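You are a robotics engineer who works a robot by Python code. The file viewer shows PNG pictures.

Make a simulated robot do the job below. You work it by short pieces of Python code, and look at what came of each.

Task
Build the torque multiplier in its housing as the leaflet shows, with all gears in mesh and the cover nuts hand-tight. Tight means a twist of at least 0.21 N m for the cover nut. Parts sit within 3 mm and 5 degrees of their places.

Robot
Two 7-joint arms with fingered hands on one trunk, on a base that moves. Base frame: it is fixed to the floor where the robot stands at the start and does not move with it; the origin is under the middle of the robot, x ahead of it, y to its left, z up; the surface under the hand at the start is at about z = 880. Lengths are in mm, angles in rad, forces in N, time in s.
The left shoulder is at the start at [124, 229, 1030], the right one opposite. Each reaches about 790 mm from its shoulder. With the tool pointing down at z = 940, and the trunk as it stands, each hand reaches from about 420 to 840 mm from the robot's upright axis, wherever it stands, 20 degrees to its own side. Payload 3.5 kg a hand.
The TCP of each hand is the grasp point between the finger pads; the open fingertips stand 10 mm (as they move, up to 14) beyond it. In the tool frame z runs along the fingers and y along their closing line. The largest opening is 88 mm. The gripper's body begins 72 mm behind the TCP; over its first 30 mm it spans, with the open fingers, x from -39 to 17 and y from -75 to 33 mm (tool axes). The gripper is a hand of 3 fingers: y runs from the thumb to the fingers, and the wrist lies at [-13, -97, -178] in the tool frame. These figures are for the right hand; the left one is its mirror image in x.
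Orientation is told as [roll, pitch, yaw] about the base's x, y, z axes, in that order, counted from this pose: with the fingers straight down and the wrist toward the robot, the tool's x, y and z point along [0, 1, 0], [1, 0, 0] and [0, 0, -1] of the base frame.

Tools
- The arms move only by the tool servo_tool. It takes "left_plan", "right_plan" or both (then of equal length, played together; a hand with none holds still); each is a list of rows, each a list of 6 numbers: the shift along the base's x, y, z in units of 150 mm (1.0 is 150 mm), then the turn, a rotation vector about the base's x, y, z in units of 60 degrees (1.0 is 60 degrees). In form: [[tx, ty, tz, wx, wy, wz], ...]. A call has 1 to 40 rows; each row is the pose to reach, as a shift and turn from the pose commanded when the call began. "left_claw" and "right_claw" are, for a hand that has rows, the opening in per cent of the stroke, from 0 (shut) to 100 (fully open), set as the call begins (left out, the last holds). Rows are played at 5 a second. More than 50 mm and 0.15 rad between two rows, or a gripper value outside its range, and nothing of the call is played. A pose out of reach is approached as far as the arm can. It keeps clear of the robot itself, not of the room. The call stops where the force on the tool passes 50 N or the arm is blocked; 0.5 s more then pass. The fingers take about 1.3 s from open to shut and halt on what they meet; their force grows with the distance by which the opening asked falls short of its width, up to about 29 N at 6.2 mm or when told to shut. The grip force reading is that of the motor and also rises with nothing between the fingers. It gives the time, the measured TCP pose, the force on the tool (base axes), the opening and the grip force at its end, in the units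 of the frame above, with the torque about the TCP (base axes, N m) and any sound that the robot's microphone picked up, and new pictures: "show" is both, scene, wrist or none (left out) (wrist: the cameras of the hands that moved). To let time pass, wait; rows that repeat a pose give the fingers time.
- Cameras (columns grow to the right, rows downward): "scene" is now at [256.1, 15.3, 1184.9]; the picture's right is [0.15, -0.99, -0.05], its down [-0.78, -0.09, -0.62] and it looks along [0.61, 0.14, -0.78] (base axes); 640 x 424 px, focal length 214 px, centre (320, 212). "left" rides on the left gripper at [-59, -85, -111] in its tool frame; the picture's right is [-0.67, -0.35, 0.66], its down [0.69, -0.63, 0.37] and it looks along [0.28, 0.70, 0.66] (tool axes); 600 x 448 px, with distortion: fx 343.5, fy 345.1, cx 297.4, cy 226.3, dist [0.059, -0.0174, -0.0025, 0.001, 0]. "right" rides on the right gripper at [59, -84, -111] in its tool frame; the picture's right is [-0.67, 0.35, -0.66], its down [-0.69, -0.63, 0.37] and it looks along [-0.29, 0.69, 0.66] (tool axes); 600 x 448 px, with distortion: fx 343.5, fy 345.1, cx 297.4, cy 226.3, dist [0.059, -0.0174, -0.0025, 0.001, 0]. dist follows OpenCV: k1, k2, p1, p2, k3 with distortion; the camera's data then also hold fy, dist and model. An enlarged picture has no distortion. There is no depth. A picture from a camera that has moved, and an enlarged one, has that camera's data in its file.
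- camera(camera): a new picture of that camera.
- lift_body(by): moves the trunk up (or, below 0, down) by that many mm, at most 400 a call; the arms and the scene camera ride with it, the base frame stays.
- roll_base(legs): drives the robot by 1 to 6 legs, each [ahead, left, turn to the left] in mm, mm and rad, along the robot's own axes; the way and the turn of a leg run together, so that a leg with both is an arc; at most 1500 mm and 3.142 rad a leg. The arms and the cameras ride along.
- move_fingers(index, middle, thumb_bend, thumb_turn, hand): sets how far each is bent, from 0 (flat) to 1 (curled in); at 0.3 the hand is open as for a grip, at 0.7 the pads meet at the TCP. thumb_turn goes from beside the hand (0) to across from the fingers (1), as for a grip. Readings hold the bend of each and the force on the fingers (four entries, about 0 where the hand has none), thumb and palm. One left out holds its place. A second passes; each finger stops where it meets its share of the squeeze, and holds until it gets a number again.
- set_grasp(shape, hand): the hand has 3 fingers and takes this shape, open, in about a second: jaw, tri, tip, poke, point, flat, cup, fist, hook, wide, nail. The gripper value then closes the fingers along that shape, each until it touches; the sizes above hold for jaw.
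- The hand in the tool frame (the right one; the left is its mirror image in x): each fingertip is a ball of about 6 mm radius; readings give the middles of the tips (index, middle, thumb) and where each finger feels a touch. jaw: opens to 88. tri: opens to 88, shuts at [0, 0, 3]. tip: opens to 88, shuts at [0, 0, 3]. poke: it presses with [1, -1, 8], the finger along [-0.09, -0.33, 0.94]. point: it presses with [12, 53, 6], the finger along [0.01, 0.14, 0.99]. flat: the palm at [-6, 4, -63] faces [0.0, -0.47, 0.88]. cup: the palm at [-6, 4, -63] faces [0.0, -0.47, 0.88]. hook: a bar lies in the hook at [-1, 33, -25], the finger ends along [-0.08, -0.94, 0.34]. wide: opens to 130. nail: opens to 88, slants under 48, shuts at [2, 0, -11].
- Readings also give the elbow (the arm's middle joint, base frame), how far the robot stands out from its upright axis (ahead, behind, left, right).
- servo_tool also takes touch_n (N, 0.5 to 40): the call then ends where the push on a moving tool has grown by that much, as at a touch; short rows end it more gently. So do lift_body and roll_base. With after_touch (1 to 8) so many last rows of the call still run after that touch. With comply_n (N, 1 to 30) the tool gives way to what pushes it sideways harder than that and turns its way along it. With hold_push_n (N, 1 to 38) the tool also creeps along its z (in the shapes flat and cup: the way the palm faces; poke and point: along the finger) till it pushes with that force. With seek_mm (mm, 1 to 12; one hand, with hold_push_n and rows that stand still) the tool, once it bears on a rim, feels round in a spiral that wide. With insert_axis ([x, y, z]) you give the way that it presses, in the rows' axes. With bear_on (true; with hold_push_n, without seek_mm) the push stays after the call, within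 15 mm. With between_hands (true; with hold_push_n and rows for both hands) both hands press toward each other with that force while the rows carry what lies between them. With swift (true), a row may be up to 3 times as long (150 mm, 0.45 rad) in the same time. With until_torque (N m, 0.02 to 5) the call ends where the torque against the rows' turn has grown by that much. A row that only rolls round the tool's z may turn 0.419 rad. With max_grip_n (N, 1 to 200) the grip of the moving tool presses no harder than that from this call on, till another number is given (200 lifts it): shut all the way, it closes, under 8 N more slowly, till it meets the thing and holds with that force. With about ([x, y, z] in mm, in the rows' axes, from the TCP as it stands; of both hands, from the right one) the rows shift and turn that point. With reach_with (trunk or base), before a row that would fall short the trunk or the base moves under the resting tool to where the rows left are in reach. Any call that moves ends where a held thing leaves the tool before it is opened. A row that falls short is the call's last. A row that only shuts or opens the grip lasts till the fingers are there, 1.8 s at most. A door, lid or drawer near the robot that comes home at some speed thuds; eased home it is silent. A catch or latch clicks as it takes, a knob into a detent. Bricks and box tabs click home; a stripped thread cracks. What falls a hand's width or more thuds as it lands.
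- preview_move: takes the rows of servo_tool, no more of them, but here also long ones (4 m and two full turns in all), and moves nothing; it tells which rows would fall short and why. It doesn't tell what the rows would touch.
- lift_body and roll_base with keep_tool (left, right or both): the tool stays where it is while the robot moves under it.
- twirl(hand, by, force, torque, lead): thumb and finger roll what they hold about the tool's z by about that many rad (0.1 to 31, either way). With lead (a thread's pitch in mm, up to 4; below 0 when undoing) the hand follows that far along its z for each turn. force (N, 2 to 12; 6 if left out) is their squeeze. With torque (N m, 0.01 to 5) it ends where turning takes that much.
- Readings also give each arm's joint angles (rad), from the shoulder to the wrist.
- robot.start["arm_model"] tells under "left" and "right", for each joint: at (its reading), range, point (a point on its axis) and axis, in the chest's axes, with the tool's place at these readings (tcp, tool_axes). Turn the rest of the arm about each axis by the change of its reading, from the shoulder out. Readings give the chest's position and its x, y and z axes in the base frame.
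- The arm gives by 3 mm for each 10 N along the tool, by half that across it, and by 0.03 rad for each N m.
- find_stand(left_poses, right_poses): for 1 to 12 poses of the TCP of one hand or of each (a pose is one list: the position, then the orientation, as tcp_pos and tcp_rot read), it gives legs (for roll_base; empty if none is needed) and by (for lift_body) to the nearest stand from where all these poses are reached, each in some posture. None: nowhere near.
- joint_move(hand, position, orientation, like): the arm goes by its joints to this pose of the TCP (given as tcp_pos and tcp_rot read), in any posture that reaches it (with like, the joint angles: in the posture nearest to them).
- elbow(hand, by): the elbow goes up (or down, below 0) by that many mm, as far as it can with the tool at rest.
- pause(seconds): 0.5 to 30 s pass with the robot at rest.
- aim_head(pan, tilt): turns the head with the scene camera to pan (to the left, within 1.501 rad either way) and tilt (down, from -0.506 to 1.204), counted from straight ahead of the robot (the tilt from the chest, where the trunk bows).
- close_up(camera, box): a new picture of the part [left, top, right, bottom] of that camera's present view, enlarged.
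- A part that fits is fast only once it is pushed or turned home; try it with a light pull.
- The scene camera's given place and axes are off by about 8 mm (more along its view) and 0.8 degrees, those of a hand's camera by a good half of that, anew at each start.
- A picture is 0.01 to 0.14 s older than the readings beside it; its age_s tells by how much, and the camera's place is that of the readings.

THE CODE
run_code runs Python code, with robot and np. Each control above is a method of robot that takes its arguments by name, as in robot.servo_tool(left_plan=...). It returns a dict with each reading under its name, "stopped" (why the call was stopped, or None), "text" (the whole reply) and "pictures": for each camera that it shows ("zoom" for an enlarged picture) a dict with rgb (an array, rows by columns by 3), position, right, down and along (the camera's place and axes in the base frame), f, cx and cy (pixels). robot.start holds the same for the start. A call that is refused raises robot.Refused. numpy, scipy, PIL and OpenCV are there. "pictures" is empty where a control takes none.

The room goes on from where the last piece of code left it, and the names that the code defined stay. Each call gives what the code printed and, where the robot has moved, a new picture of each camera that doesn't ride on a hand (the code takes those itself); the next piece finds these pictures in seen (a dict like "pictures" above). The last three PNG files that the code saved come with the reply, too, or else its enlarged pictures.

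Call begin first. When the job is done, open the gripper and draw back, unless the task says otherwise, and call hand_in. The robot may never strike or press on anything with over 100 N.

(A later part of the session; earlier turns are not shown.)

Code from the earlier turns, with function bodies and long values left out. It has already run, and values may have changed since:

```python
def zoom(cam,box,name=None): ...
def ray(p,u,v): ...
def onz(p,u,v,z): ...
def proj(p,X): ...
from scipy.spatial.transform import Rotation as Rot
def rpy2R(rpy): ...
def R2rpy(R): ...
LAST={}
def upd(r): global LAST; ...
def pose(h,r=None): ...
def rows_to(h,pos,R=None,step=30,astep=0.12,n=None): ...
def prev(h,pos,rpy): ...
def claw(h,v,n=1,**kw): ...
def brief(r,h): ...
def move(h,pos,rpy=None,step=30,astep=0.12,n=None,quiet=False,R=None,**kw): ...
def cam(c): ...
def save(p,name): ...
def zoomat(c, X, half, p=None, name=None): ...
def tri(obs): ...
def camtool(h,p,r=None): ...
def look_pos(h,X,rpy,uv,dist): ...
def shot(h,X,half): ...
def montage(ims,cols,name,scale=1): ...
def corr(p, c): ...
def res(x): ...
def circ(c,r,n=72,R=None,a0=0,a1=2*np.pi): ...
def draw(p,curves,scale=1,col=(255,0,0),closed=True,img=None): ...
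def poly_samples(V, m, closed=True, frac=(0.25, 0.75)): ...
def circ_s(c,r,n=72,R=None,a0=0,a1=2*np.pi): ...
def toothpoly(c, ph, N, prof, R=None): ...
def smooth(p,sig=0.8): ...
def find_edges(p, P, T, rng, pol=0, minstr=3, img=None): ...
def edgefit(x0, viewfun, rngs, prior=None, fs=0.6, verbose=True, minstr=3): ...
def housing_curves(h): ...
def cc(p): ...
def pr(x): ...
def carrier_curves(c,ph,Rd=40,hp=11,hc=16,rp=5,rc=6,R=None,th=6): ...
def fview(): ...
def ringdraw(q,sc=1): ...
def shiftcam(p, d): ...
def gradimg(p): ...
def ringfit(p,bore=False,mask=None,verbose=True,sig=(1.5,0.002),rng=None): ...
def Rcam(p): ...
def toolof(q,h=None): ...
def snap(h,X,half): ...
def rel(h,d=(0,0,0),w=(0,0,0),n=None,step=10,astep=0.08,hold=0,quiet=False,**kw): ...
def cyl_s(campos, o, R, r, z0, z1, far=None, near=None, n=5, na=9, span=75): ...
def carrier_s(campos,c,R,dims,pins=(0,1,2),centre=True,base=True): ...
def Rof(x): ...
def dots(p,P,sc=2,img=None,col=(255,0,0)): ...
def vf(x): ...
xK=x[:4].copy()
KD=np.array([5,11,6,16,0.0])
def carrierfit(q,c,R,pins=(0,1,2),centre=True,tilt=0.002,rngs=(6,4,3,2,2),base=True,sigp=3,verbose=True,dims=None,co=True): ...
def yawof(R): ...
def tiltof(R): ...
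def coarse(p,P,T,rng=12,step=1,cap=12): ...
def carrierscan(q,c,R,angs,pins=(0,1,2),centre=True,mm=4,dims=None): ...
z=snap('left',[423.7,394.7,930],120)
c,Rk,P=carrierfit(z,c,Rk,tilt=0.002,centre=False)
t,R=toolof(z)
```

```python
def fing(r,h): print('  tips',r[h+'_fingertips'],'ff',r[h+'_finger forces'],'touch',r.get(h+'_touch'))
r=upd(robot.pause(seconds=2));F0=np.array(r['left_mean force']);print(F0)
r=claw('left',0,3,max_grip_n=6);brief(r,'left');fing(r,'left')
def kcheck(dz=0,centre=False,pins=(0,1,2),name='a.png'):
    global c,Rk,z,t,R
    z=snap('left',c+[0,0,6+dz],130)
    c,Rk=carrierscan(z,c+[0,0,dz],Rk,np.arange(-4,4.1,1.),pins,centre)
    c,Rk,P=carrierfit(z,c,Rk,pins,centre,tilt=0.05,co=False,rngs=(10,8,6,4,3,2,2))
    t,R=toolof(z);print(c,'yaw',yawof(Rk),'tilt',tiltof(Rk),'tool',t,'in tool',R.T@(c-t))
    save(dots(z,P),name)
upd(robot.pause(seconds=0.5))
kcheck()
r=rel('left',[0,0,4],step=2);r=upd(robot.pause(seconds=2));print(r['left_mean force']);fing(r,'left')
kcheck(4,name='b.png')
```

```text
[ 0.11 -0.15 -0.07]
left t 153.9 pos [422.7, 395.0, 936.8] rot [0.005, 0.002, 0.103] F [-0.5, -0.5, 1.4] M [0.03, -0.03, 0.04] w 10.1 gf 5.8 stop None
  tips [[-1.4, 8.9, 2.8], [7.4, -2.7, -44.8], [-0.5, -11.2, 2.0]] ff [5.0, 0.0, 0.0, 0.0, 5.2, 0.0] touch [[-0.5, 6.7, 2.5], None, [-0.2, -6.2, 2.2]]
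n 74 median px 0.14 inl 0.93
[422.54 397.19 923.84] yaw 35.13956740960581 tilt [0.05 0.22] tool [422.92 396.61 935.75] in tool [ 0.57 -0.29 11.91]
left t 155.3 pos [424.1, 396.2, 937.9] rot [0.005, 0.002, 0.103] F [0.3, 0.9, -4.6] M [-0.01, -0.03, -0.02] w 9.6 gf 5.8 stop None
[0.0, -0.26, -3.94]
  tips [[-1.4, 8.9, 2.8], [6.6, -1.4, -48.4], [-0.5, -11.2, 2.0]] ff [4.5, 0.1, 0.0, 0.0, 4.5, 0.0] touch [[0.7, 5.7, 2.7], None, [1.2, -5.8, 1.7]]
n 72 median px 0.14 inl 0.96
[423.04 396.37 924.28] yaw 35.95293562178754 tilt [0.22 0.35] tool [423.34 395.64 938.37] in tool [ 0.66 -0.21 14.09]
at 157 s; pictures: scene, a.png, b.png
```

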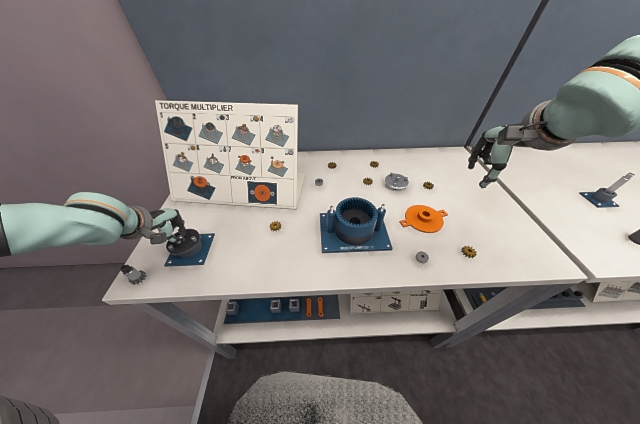

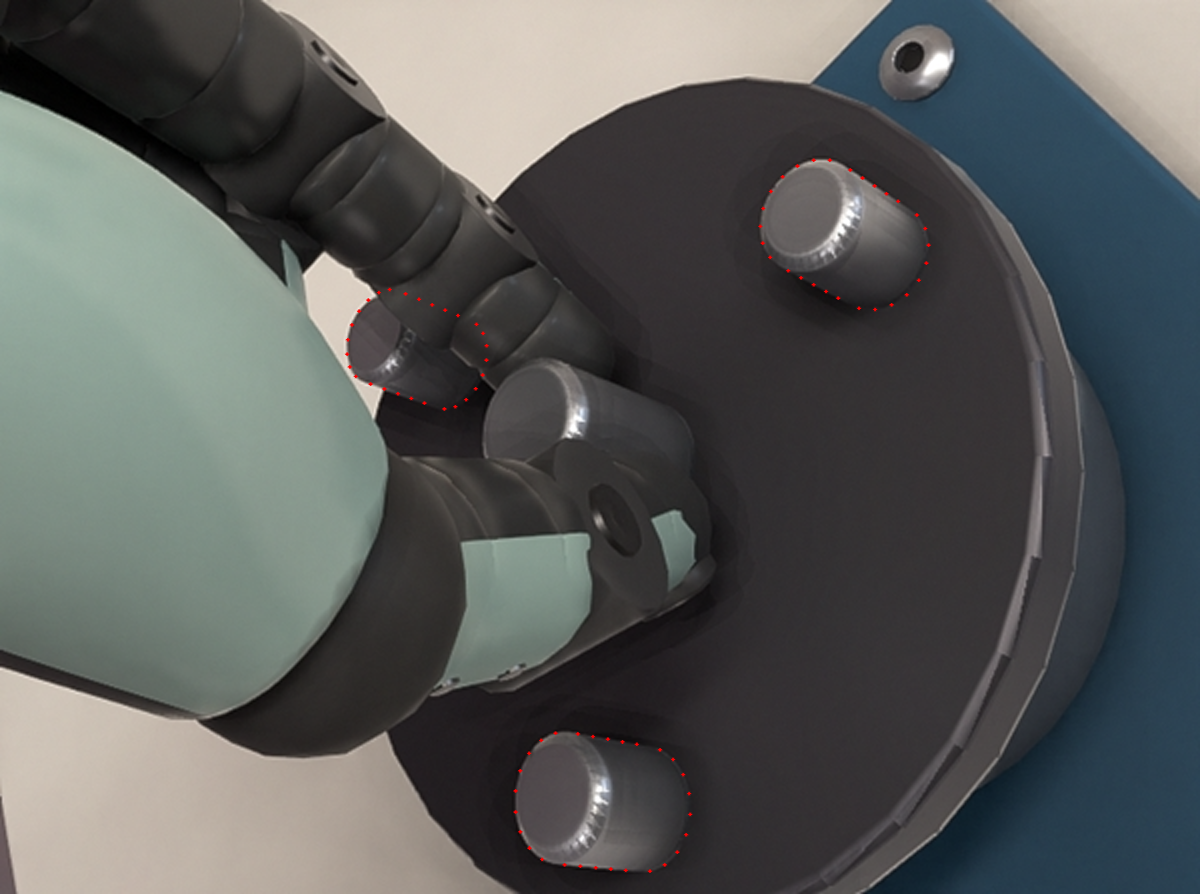

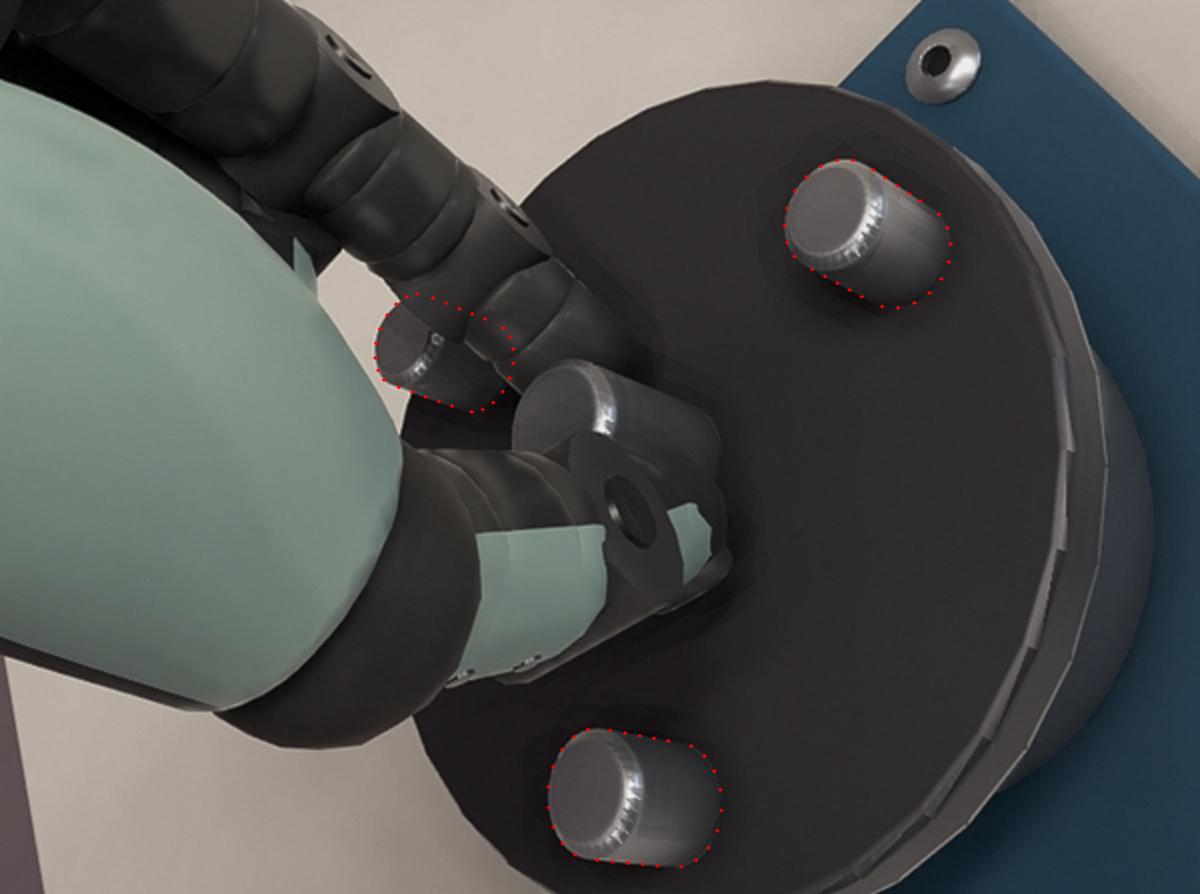

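```python
r=rel('left',[0,0,-4.5],step=2)
r=claw('left',0,4,max_grip_n=12);brief(r,'left');fing(r,'left')
upd(robot.pause(seconds=1))
kcheck()
r=rel('left',[0,0,6],step=2);r=upd(robot.pause(seconds=2));print(r['left_mean force']);fing(r,'left')
kcheck(3,name='b.png')
r=upd(robot.pause(seconds=3));print(r['left_mean force']);fing(r,'left')
kcheck(0,name='b.png')
```

```text
left t 158.2 pos [423.9, 395.2, 936.5] rot [0.008, -0.001, 0.104] F [-0.3, 0.1, 3.7] M [0.01, 0.02, 0.01] w 10.0 gf 5.9 stop None
left t 159.0 pos [423.8, 395.0, 936.3] rot [0.005, 0.001, 0.105] F [-0.7, -0.6, 3.2] M [0.0, 0.03, 0.01] w 9.6 gf 11.4 stop None
  tips [[-1.4, 8.9, 2.8], [6.6, -1.4, -48.4], [-0.3, -10.4, 1.7]] ff [10.2, 0.0, 0.1, 0.1, 11.2, 0.1] touch [[0.1, 6.6, 3.4], None, [0.0, -5.8, 2.1]]
n 72 median px 0.13 inl 0.92
[423.71 395.53 924.14] yaw 36.15252604957285 tilt [0.07 0.14] tool [423.65 394.64 936.49] in tool [ 0.81  0.15 12.35]
left t 161.0 pos [422.4, 395.4, 940.7] rot [0.005, 0.003, 0.105] F [-0.5, -1.0, -4.3] M [-0.02, -0.02, -0.02] w 9.1 gf 12.1 stop None
[0.22, -0.16, -4.19]
  tips [[-1.4, 8.9, 2.8], [6.6, -1.4, -48.4], [-0.3, -10.4, 1.7]] ff [9.4, 0.0, 0.1, 0.0, 8.9, 0.0] touch [[-0.6, 5.9, 3.3], None, [0.1, -5.3, 1.0]]
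n 65 median px 0.34 inl 0.82
[422.79 397.09 925.88] yaw 35.01488198939175 tilt [-0.8   0.53] tool [422.48 396.12 938.46] in tool [ 0.88  0.42 12.59]
[0.26, -0.09, -4.17]
  tips [[-1.4, 8.9, 2.8], [6.6, -1.4, -48.4], [-0.3, -10.4, 1.7]] ff [9.5, 0.1, 0.1, 0.0, 8.9, 0.0] touch [[0.2, 6.3, 2.8], None, [-0.4, -4.6, 2.2]]
n 77 median px 0.16 inl 0.94
[422.44 396.78 924.96] yaw 34.7315613407181 tilt [2.04 2.72] tool [422.48 396.12 938.46] in tool [ 0.6   0.05 13.5 ]
at 166 s; pictures: scene, a.png, b.png
```

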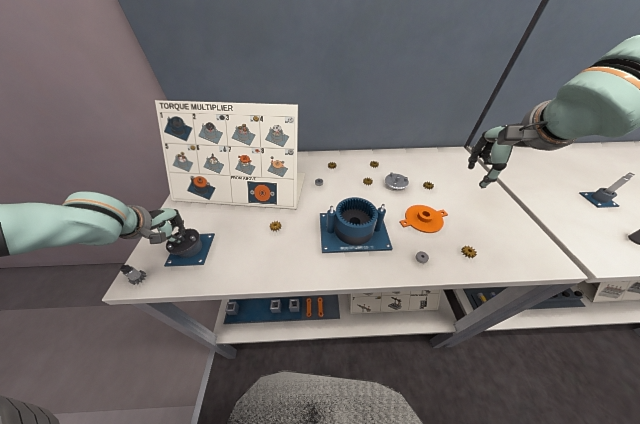

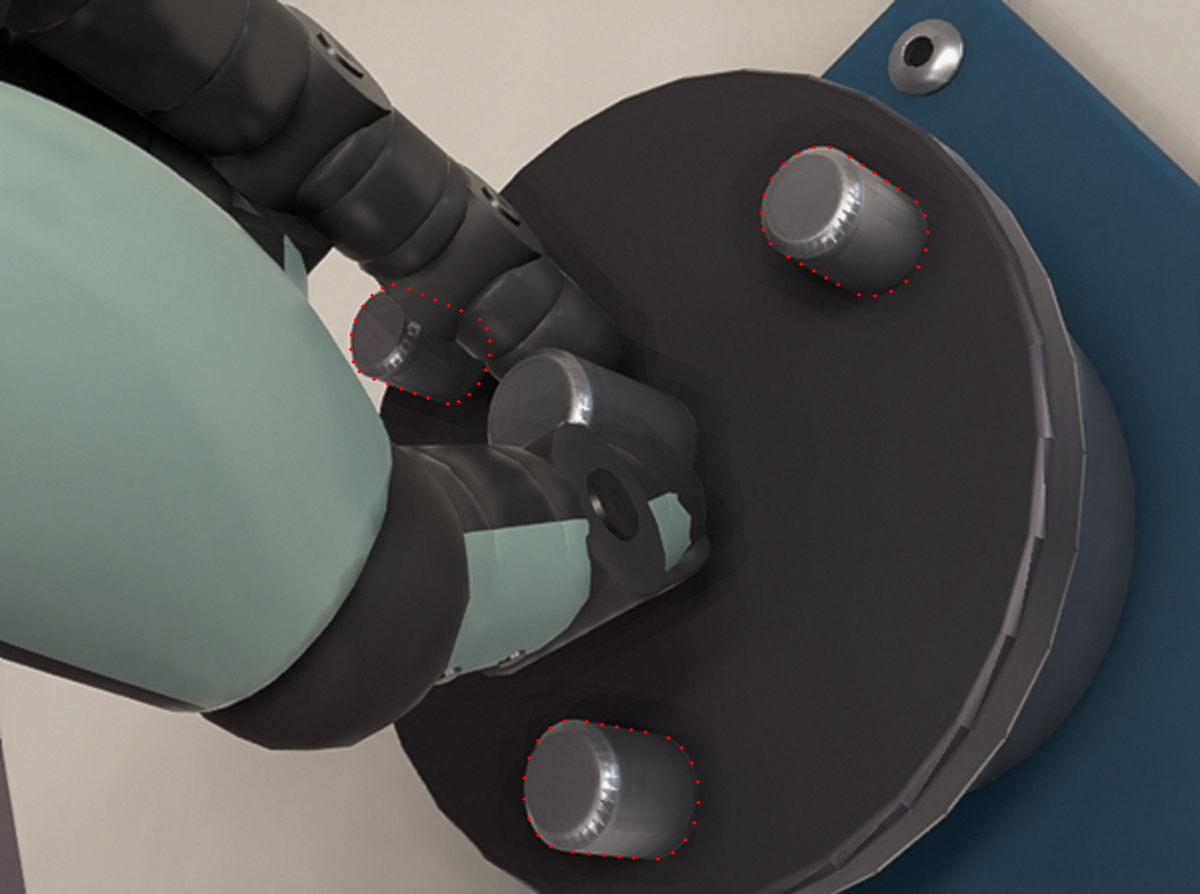

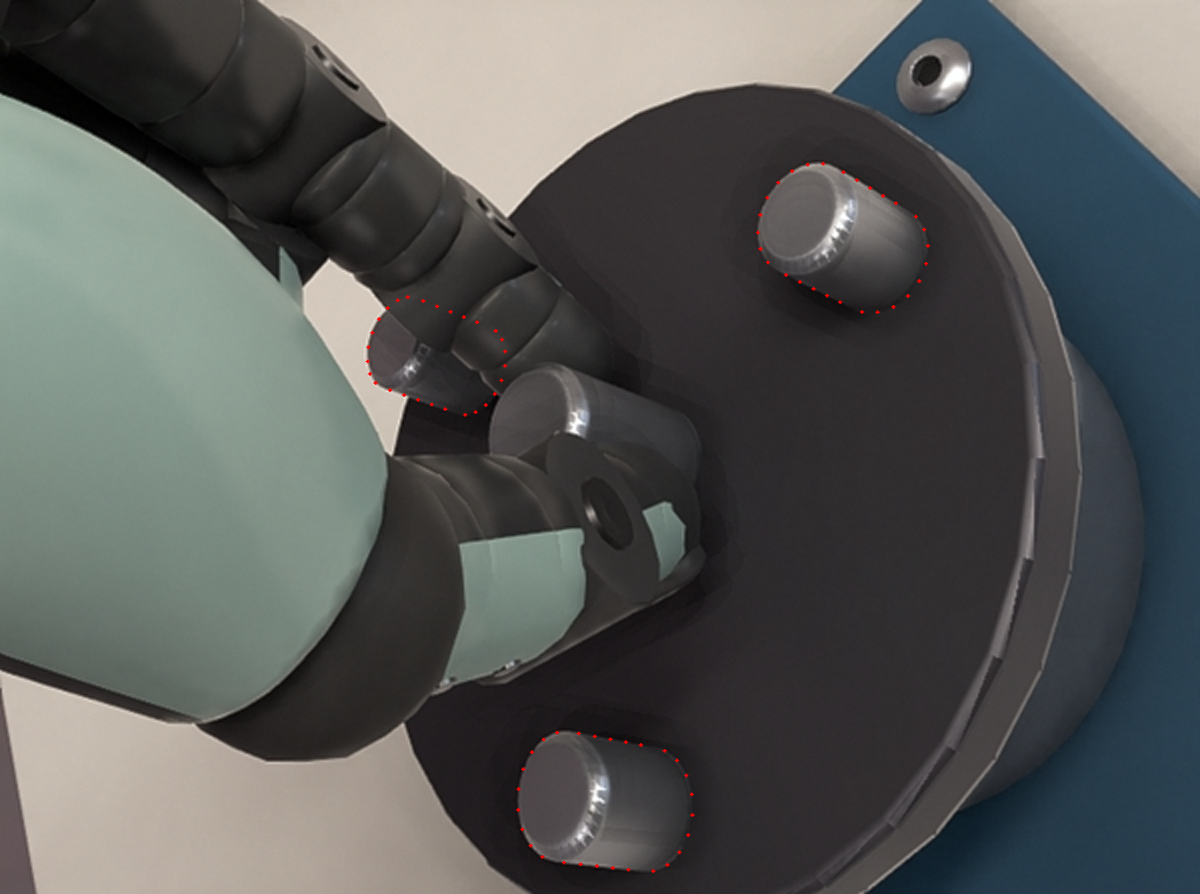

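```python
r=rel('left',[0,0,10],step=2.5);r=upd(robot.pause(seconds=1));print(r['left_mean force']);fing(r,'left')
kcheck(10);kcheck(0)
r=upd(robot.pause(seconds=5));print(r['left_mean force']);fing(r,'left')
kcheck(0)
a=zoomat('scene',[424,395,925],54);save(a,'b.png')
```

```text
left t 167.3 pos [423.5, 395.7, 951.6] rot [0.005, 0.003, 0.105] F [-0.9, 0.3, -3.4] M [0.01, -0.03, -0.05] w 9.0 gf 12.2 stop None
[0.08, 0.2, -4.44]
  tips [[-0.9, 9.3, 2.1], [6.6, -1.4, -48.4], [0.0, -9.2, 2.4]] ff [9.3, 0.0, 0.0, 0.1, 8.8, 0.0] touch [[0.5, 5.5, 3.5], None, [1.1, -5.0, 2.4]]
n 76 median px 0.15 inl 0.91
[424.01 396.82 937.55] yaw 32.98097458430963 tilt [3.4  1.56] tool [424.24 395.64 951.1 ] in tool [ 1.14 -0.1  13.56]
n 75 median px 0.17 inl 0.97
[423.99 396.82 937.53] yaw 32.940693375510754 tilt [3.4  1.59] tool [424.24 395.64 951.1 ] in tool [ 1.14 -0.12 13.58]
[-0.09, -0.06, -4.28]
  tips [[-1.8, 8.9, 2.4], [6.6, -1.4, -48.4], [-0.8, -9.5, 1.7]] ff [9.2, 0.0, 0.1, 0.1, 8.6, 0.0] touch [[-0.4, 5.3, 2.7], None, [0.4, -5.1, 1.7]]
n 72 median px 0.16 inl 0.94
[423.95 395.72 937.37] yaw 29.46932708162904 tilt [3.62 2.69] tool [424.24 395.66 951.12] in tool [ 0.03 -0.27 13.75]
at 173 s; pictures: scene, a.png, b.png
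```

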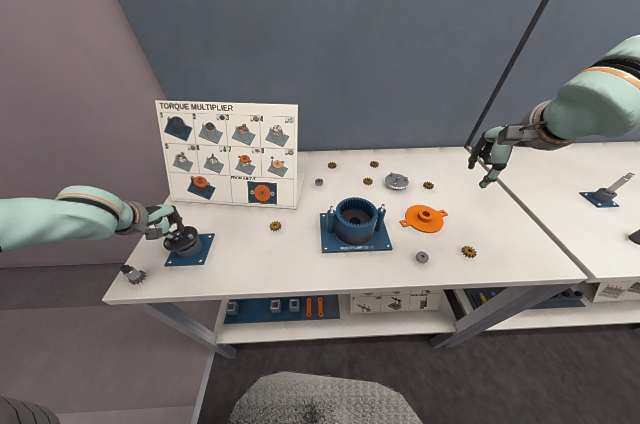

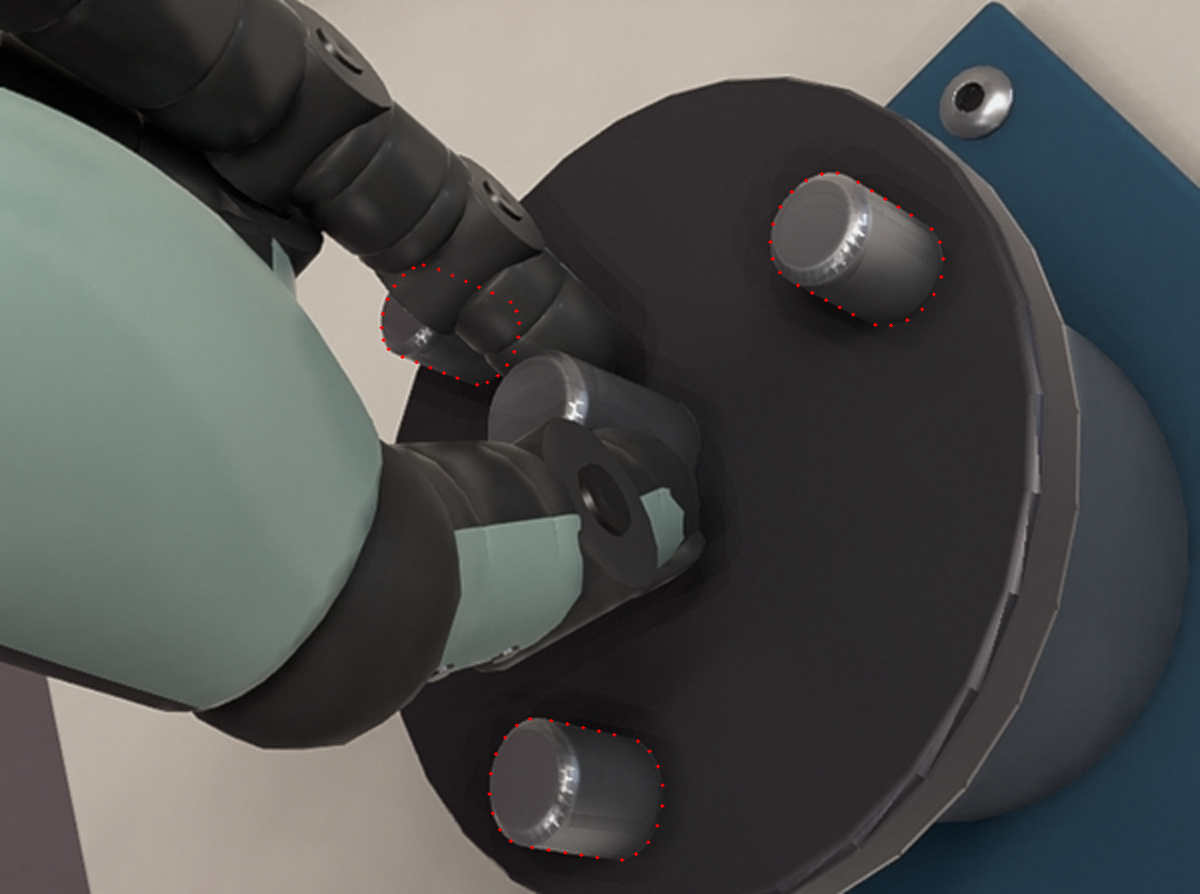

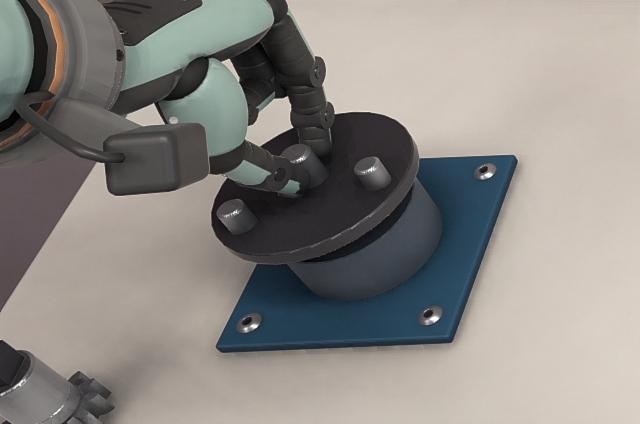

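```python
for i in range(4):
    r=upd(robot.pause(seconds=3));fing(r,'left')
    kcheck(0)
```

```text
tips [[-1.8, 8.9, 2.4], [6.6, -1.4, -48.4], [-2.2, -8.8, 1.7]] ff [9.4, 0.0, 0.1, 0.1, 8.5, 0.1] touch [[-1.9, 5.9, 3.2], None, [-1.2, -5.2, 1.4]]
n 71 median px 0.14 inl 0.94
[424.08 395.34 937.18] yaw 31.314171299985603 tilt [2.74 3.2 ] tool [424.23 395.68 951.12] in tool [-0.38 -0.17 13.93]
  tips [[-1.8, 8.9, 2.4], [6.6, -1.4, -48.4], [-2.2, -8.8, 1.7]] ff [9.3, 0.0, 0.0, 0.0, 8.5, 0.1] touch [[-1.5, 5.7, 3.1], None, [-1.8, -4.3, 2.1]]
n 73 median px 0.16 inl 0.96
[424.06 395.31 937.23] yaw 31.277702851331092 tilt [2.74 3.27] tool [424.24 395.67 951.12] in tool [-0.4  -0.2  13.89]
  tips [[-1.8, 8.9, 2.4], [6.6, -1.4, -48.4], [-2.2, -8.8, 1.7]] ff [9.3, 0.1, 0.0, 0.1, 8.5, 0.0] touch [[-2.1, 6.0, 2.8], None, [-0.6, -5.4, 2.4]]
n 71 median px 0.18 inl 0.96
[424.06 395.32 937.21] yaw 31.308112447740353 tilt [2.77 3.28] tool [424.23 395.68 951.12] in tool [-0.39 -0.2  13.91]
  tips [[-1.8, 8.9, 2.4], [6.6, -1.4, -48.4], [-2.2, -8.8, 1.7]] ff [9.3, 0.1, 0.1, 0.0, 8.5, 0.0] touch [[-1.5, 5.2, 2.8], None, [-1.1, -5.3, 2.3]]
n 74 median px 0.16 inl 0.93
[424.06 395.3  937.23] yaw 31.25167519694185 tilt [2.71 3.32] tool [424.23 395.68 951.12] in tool [-0.41 -0.2  13.89]
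at 185 s; pictures: scene, a.png
```

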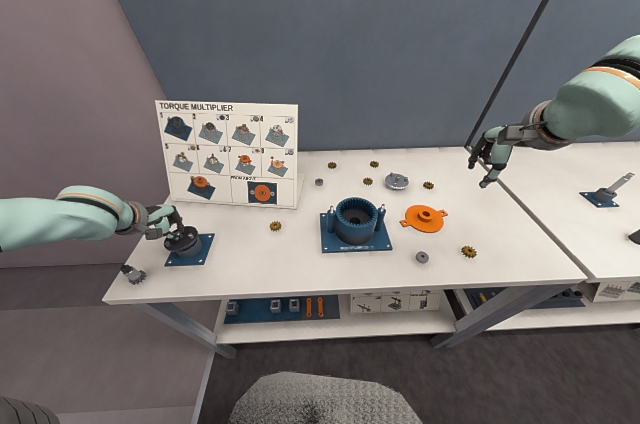

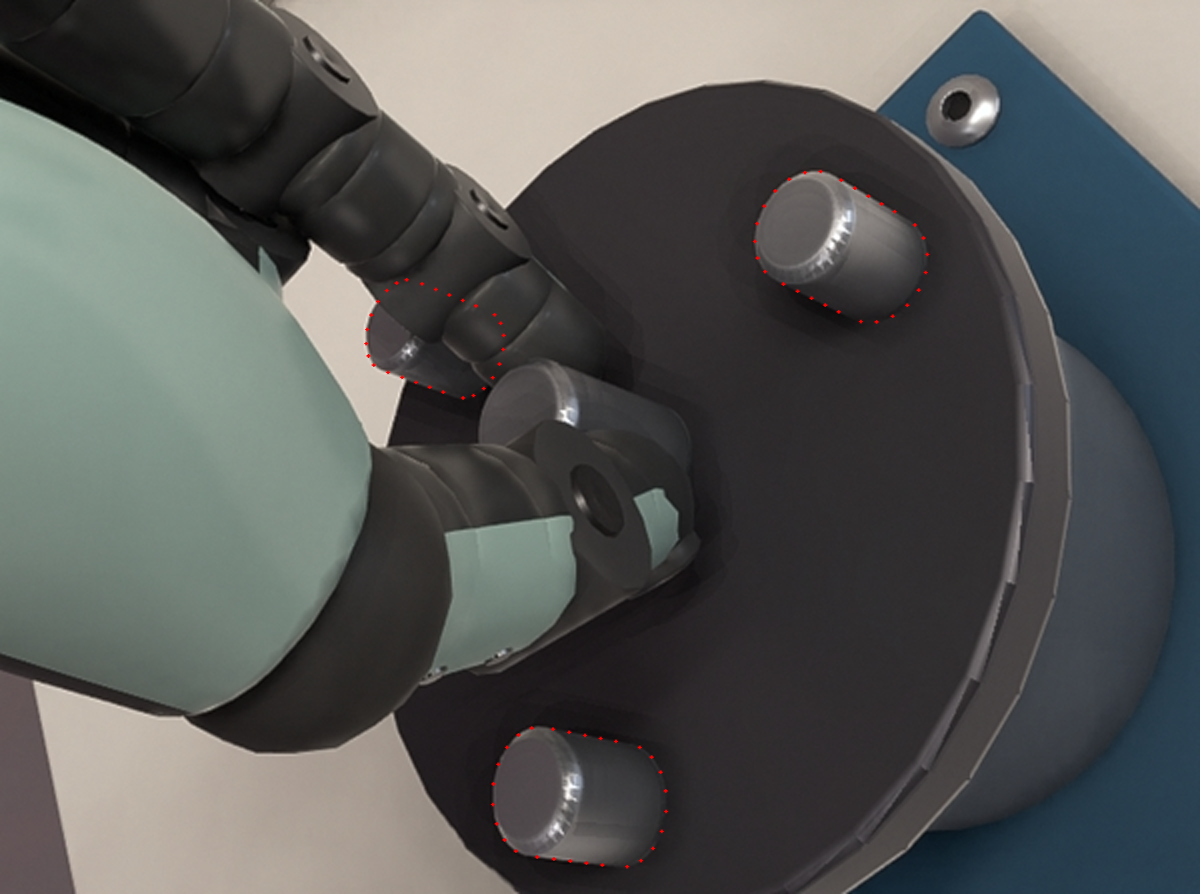

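```python
def inhand(c,Rk,t,R): return R.T@(c-t),R.T@Rk
def predict(h,IH):
    t,R=pose(h);return t+R@IH[0],R@IH[1]
IH=inhand(c,Rk,t,R)
r=rel('left',[0,0,35],step=2.5);r=upd(robot.pause(seconds=1));print(r['left_mean force']);fing(r,'left')
c,Rk=predict('left',IH);kcheck(0);IH=inhand(c,Rk,t,R)
w=np.cross(Rk[:,2],[0,0,1])
r=rel('left',[0,0,30],w,step=3);r=upd(robot.pause(seconds=1));print(r['left_mean force']);fing(r,'left')
c,Rk=predict('left',IH);kcheck(0);IH=inhand(c,Rk,t,R)
upd(robot.aim_head(pan=0.8,tilt=0.6))
a=zoomat('scene',c-[0,0,20],54);save(a,'b.png')
```

```text
left t 188.5 pos [422.2, 395.9, 985.6] rot [0.005, 0.002, 0.103] F [0.2, 0.2, -4.0] M [-0.02, -0.04, -0.02] w 8.9 gf 11.9 stop None
[0.12, 0.2, -4.28]
  tips [[-1.8, 8.9, 2.4], [6.6, -1.4, -48.4], [-2.2, -8.8, 1.7]] ff [9.2, 0.0, 0.1, 0.0, 8.4, 0.0] touch [[-1.8, 6.0, 3.2], None, [-1.3, -5.1, 1.9]]
n 73 median px 0.15 inl 0.95
[422.   394.18 971.22] yaw 31.451354310333052 tilt [2.66 3.49] tool [422.17 394.53 985.31] in tool [-0.41 -0.18 14.09]
left t 191.9 pos [422.7, 396.2, 1017.7] rot [0.056, -0.045, 0.103] F [-0.5, -0.7, -4.4] M [-0.03, -0.01, 0.04] w 8.4 gf 11.9 stop None
[-0.31, -0.03, -4.13]
  tips [[-3.3, 8.1, 2.9], [6.6, -1.4, -48.4], [0.3, -10.5, 2.5]] ff [9.1, 0.0, 0.1, 0.0, 9.0, 0.0] touch [[-2.3, 5.3, 3.4], None, [0.2, -6.5, 3.2]]
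n 51 median px 0.37 inl 0.71
[ 426.23  402.24 1000.77] yaw 32.54322124673152 tilt [-2.33  0.9 ] tool [ 422.35  396.09 1015.44] in tool [ 4.89  3.83 15.15]
at 194 s; pictures: scene, a.png, b.png
```

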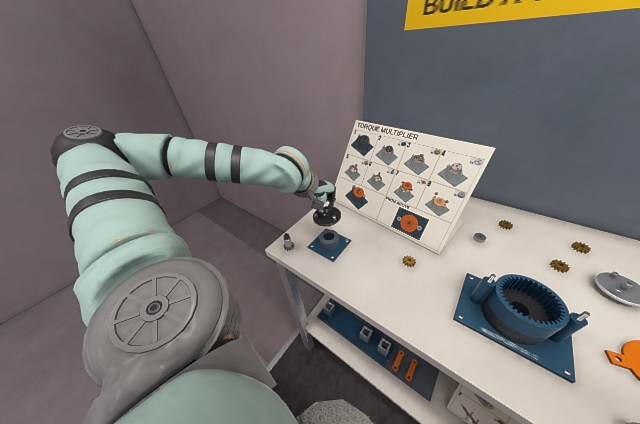

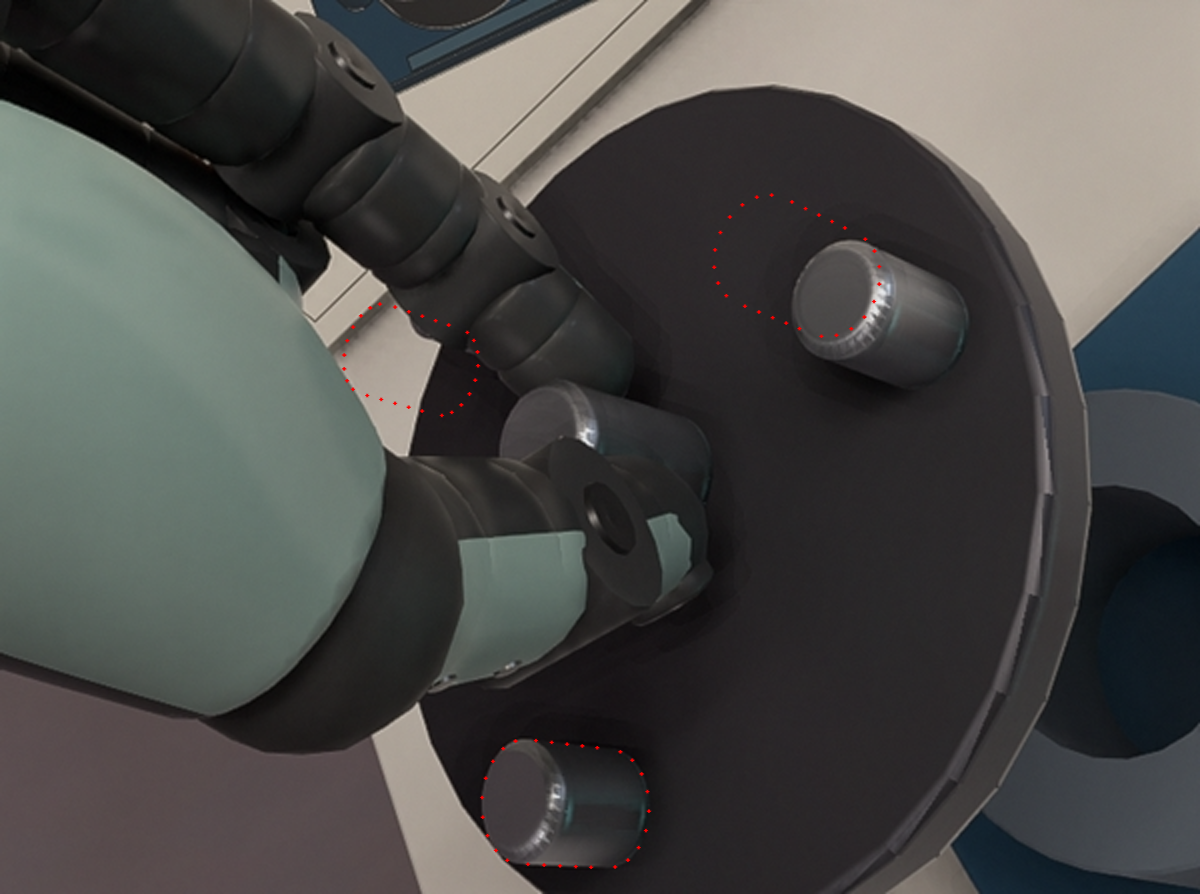

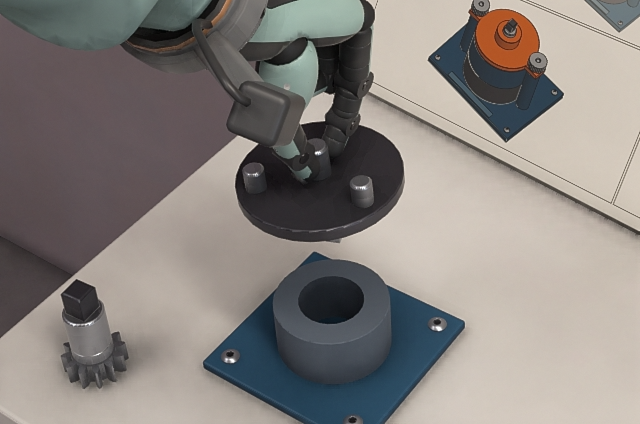

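```python
def kcheck(dz=0,centre=False,pins=(0,1,2),name='a.png',span=4,h='left',half=130):
    global c,Rk,z,t,R
    z=snap(h,c+[0,0,6+dz],half)
    c,Rk=carrierscan(z,c+[0,0,dz],Rk,np.arange(-span,span+.1,1.),pins,centre)
    c,Rk,P=carrierfit(z,c,Rk,pins,centre,tilt=0.05,co=False,rngs=(10,8,6,4,3,2,2))
    t,R=toolof(z);print(c,'yaw',yawof(Rk),'tilt',tiltof(Rk),'tool',t,'in tool',R.T@(c-t))
    save(dots(z,P),name)
c=t+R@np.array([0,0,14.1]);Rk=Rof([0,0,np.radians(20)])
kcheck(0,span=10,centre=True);kcheck(0,centre=True)
for i in range(3):
    r=upd(robot.pause(seconds=3));fing(r,'left')
    kcheck(0,centre=True)
```

```text
n 92 median px 0.20 inl 0.88
[ 423.65  396.5  1001.39] yaw 26.488226440006866 tilt [-2.25  2.04] tool [ 423.29  396.51 1015.75] in tool [-0.88 -0.39 14.34]
n 93 median px 0.17 inl 0.88
[ 423.64  396.49 1001.31] yaw 26.471019360496584 tilt [-2.1   2.13] tool [ 423.29  396.51 1015.75] in tool [-0.89 -0.41 14.41]
  tips [[-2.5, 3.3, 1.0], [6.6, -1.4, -48.4], [-5.5, -3.3, 0.7]] ff [0.1, 0.1, 0.0, 0.0, 0.1, 0.0] touch None
n 39 median px 0.43 inl 0.74
[428.58 398.38 997.04] yaw 25.439692120534936 tilt [-4.18 -2.32] tool [ 423.18  394.46 1015.67] in tool [ 2.3   4.79 19.06]
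  tips [[-3.1, 3.2, 3.6], [6.6, -1.4, -48.4], [1.3, -2.5, 1.9]] ff [0.0, 0.0, 0.1, 0.0, 0.0, 0.1] touch None
n 31 median px 0.51 inl 0.58
[431.53 398.44 998.59] yaw 26.60793969456718 tilt [-7.75 -8.24] tool [ 423.09  394.56 1015.78] in tool [ 2.02  7.88 17.76]
  tips [[-3.1, 3.2, 3.6], [6.6, -1.4, -48.4], [1.3, -2.5, 1.9]] ff [0.0, 0.0, 0.1, 0.0, 0.1, 0.0] touch None
n 41 median px 0.51 inl 0.59
[ 436.06  399.83 1000.7 ] yaw 26.663691747466505 tilt [ -6.56 -10.33] tool [ 423.09  394.56 1015.78] in tool [ 3.03 12.64 15.95]
at 205 s; pictures: scene, a.png
```

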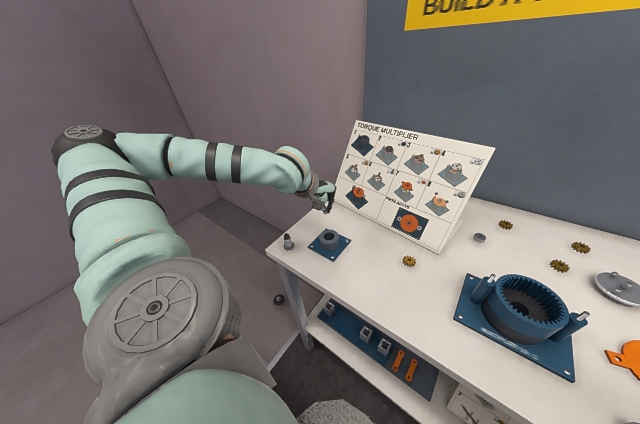

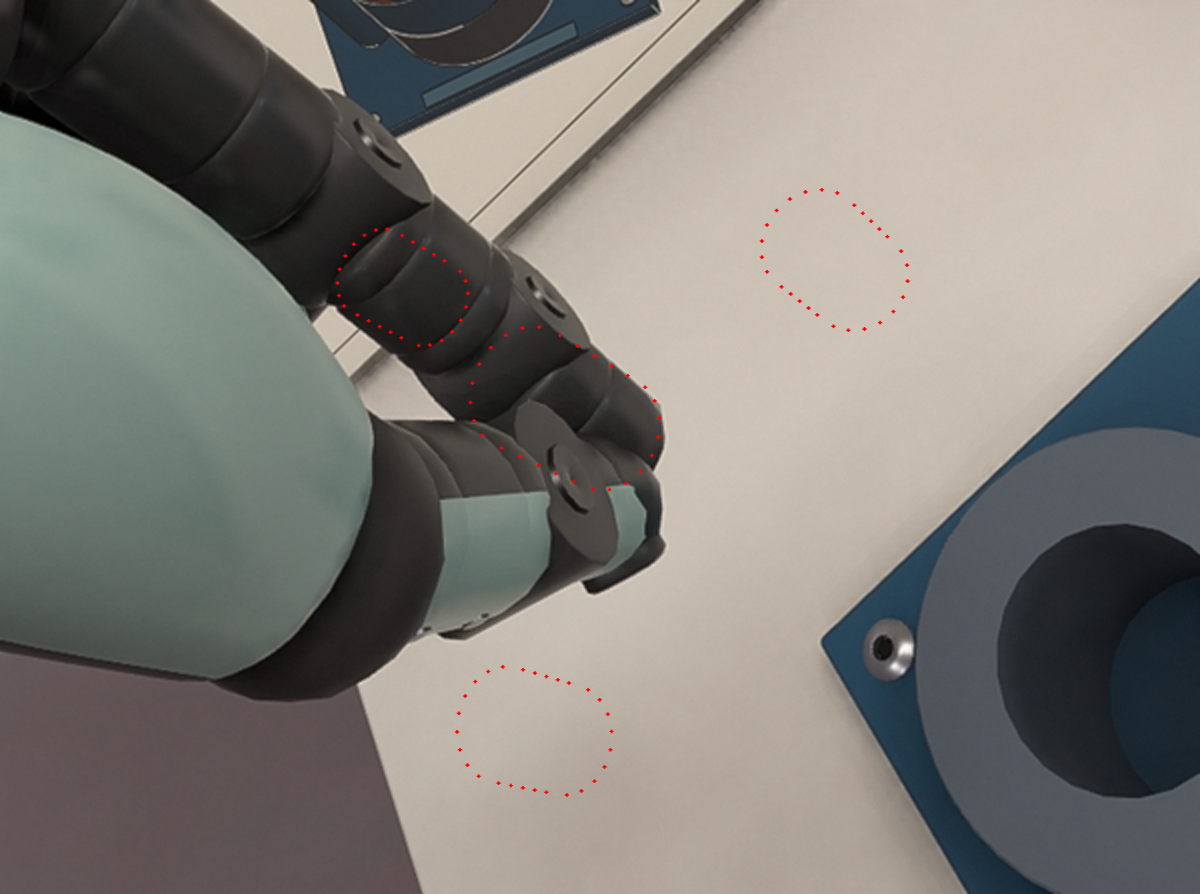

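```python
print(LAST['text'])
p=cam('scene')
a=zoom('scene',[252,281,306,317])
b=zoom('scene',[260,205,368,277])
montage([a,b],2,'a.png',1.4)
X=onz(p,279,299,20);print(X)
for zz in [20,40,80,120,160,200]:
    for rpy in ([0,0,0],[0,0.6,0]):
        try:
            r=robot.find_stand(left_poses=[[X[0],X[1],zz]+rpy]);print(zz,rpy,r['text'])
        except Exception as e: print(zz,e)
```

```text
clock: 205.1
left_tcp_pos: [423.6, 394.3, 1016.7]
left_tcp_rot: [0.058, -0.054, 0.102]
left_force: [0.5, -0.1, 0.0]
left_mean force: [0.22, 0.06, 0.01]
left_moment: [-0.01, 0.01, 0.02]
left_gripper_width: 0.1
left_gripper_force: 11.8
left_shape: tip
left_bend: [0.7, 1.0, 0.7, 1.0]
left_finger forces: [0.0, 0.0, 0.1, 0.0, 0.1, 0.0]
left_fingertips: [[-3.1, 3.2, 3.6], [6.6, -1.4, -48.4], [1.3, -2.5, 1.9]]
left_joint angles: [1.672, 1.969, -1.716, 2.306, 1.318, -1.002, 1.312]
left_elbow: [77.3, 524.9, 1271.7]
right_tcp_pos: [499.4, -259.1, 1121.8]
right_tcp_rot: [-0.003, 0.0, 0.003]
right_force: [0.2, 0.6, -0.1]
right_mean force: [0.05, 0.17, 0.1]
right_moment: [0.0, -0.01, -0.03]
right_gripper_width: 43.8
right_gripper_force: 0.1
right_shape: tip
right_bend: [0.49, 0.93, 0.5, 1.0]
right_finger forces: [0.1, 0.0, 0.0, 0.0, 0.0, 0.0]
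right_fingertips: [[-0.5, 27.8, 2.7], [-7.3, -3.0, -40.2], [0.8, -29.5, 2.3]]
right_joint angles: [2.349, 1.482, -2.065, 2.047, -1.969, 1.127, -2.398]
right_elbow: [187.8, -460.5, 1344.8]
trunk travel left (down, up): [-247.0, 207.0]
robot x, y, heading: [1.3, 1.0, -0.0]
stands out: [545.0, 230.0, 599.0, 538.0]
chest position: [7.6, 0.8, 1171.2]
chest axes: [[0.9931, -0.0001, -0.117], [0.0, 1.0, -0.0004], [0.117, 0.0004, 0.9931]]
head pan, tilt: [0.799, 0.602]
[371.34 892.95  20.  ]
20 [0, 0, 0] legs: None
by: None
20 [0, 0.6, 0] legs: None
by: None
40 [0, 0, 0] legs: None
by: None
40 [0, 0.6, 0] legs: None
by: None
80 [0, 0, 0] legs: None
by: None
80 [0, 0.6, 0] legs: None
by: None
120 [0, 0, 0] legs: None
by: None
120 [0, 0.6, 0] legs: None
by: None
160 [0, 0, 0] legs: None
by: None
160 [0, 0.6, 0] legs: None
by: None
200 [0, 0, 0] legs: None
by: None
200 [0, 0.6, 0] legs: [[75.0, 675.0, 0.0], [0.0, 0.0, -0.524]]
by: -200.0
at 205 s; pictures: scene, a.png
```

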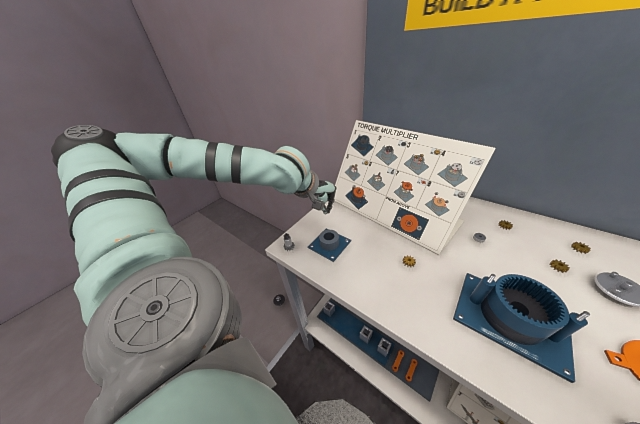

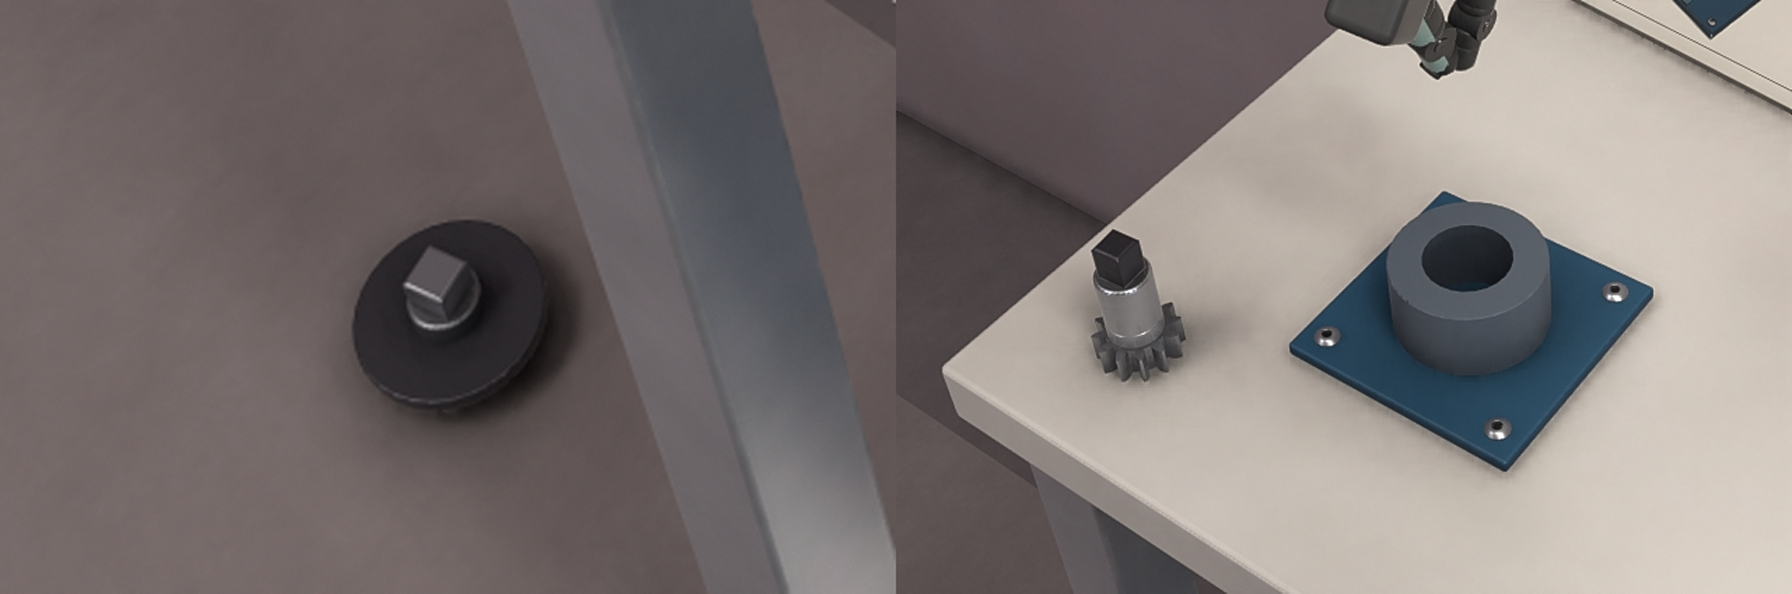

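```python
AM=robot.start['arm_model']
def fk(h,q,chest=None):
    m=AM[h];Rt=np.eye(3);tt=np.zeros(3);pts=[];axs=[]
    for i in range(7):
        p=np.array(m['point'][i]);a=np.array(m['axis'][i]);a=a/np.linalg.norm(a)
        pts.append(Rt@p+tt);axs.append(Rt@a)
        Ri=Rot.from_rotvec(a*(q[i]-m['at'][i])).as_matrix()
        tt=Rt@(p-Ri@p)+tt;Rt=Rt@Ri
    tcp=Rt@np.array(m['tcp'])+tt;Rtool=Rt@np.array(m['tool_axes']).T
    pts=np.array(pts)
    if chest is not None:
        cp,cR=chest;tcp=cR@tcp+cp;Rtool=cR@Rtool;pts=pts@cR.T+cp
    return tcp,Rtool,pts
def chestof(r=None):
    r=r or LAST;return np.array(r['chest position']),np.array(r['chest axes']).T
tcp,Rt_,pts=fk('left',LAST['left_joint angles'],chestof());print(tcp,R2rpy(Rt_),LAST['left_tcp_pos'],LAST['left_tcp_rot'])
from scipy.optimize import minimize
def lowest(h,chest,pt=(0,0,3)):
    best=None;rng=np.random.default_rng(0);B=AM[h]['range']
    for k in range(12):
        q0=np.array([rng.uniform(*b) for b in B])*0.3+[0,0,0,0.1,0,0,0]
        def f(q):
            t,R,_=fk(h,q,chest);return (t+R@pt)[2]
        s=minimize(f,q0,bounds=B)
        if best is None or s.fun<best.fun: best=s
    return best.x,best.fun,fk(h,best.x,chest)
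for cz,tl in [(1009.6,19.1),(900,30),(890,35)]:
    ch=(np.array([100,0,cz]),Rot.from_euler('y',tl,degrees=True).as_matrix())
    q,zm,(t,R,pts)=lowest('left',ch);print(cz,tl,zm,q,t,R2rpy(R));print(pts.T)
for zz in [180,160,140,120,100]:
    for rpy in ([0,0.5,0],[0.1,0.5,0],[0,0.7,0]):
        r=robot.find_stand(left_poses=[[371,893,zz]+rpy]);print(zz,rpy,r['text'].replace('\n',' '))
```

```text
[ 419.97  395.51 1018.73] [ 0.06 -0.06  0.1 ] [423.6, 394.3, 1016.7] [0.058, -0.054, 0.102]
1009.6 19.1 201.5758723039049 [ 0.34  0.11 -1.55  0.2   0.42  0.08 -0.67] [140.05 239.1  204.22] [ 0.07  0.49 -1.82]
[[133.89 140.58 141.27 140.55 142.12 140.57 141.52]
 [173.4  240.42 248.99 240.42 259.88 240.4  231.4 ]
 [998.07 996.94 907.02 694.42 600.51 407.12 352.84]]
900 30 84.15785532398618 [ 0.54  0.14 -1.55  0.2   0.89  0.1  -0.92] [141.03 238.53  86.8 ] [ 0.07  0.49 -1.63]
[[131.1  141.29 142.42 141.27 143.82 141.29 143.89]
 [173.4  239.93 248.45 239.93 259.28 239.9  231.24]
 [882.27 879.53 789.6  577.   483.09 289.7  235.42]]
890 35 70.55829506597037 [ 0.63  0.15 -1.55  0.2   0.9   0.1  -0.92] [140.8  238.25  73.2 ] [ 0.07  0.49 -1.65]
[[129.44 141.1  142.41 141.08 144.05 141.09 143.5 ]
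 [173.4  239.64 248.14 239.64 258.94 239.61 230.9 ]
 [869.63 865.93 776.   563.4  469.49 276.1  221.82]]
180 [0, 0.5, 0] legs: [[75.0, 1050.0, 0.0], [0.0, 0.0, -1.571]] by: -200.0
180 [0.1, 0.5, 0] legs: [[75.0, 1050.0, 0.0], [0.0, 0.0, -1.571]] by: -200.0
180 [0, 0.7, 0] legs: None by: None
160 [0, 0.5, 0] legs: None by: None
160 [0.1, 0.5, 0] legs: None by: None
160 [0, 0.7, 0] legs: None by: None
140 [0, 0.5, 0] legs: None by: None
140 [0.1, 0.5, 0] legs: None by: None
140 [0, 0.7, 0] legs: None by: None
120 [0, 0.5, 0] legs: None by: None
120 [0.1, 0.5, 0] legs: None by: None
120 [0, 0.7, 0] legs: None by: None
100 [0, 0.5, 0] legs: None by: None
100 [0.1, 0.5, 0] legs: None by: None
100 [0, 0.7, 0] legs: None by: None
at 205 s; pictures: scene
```

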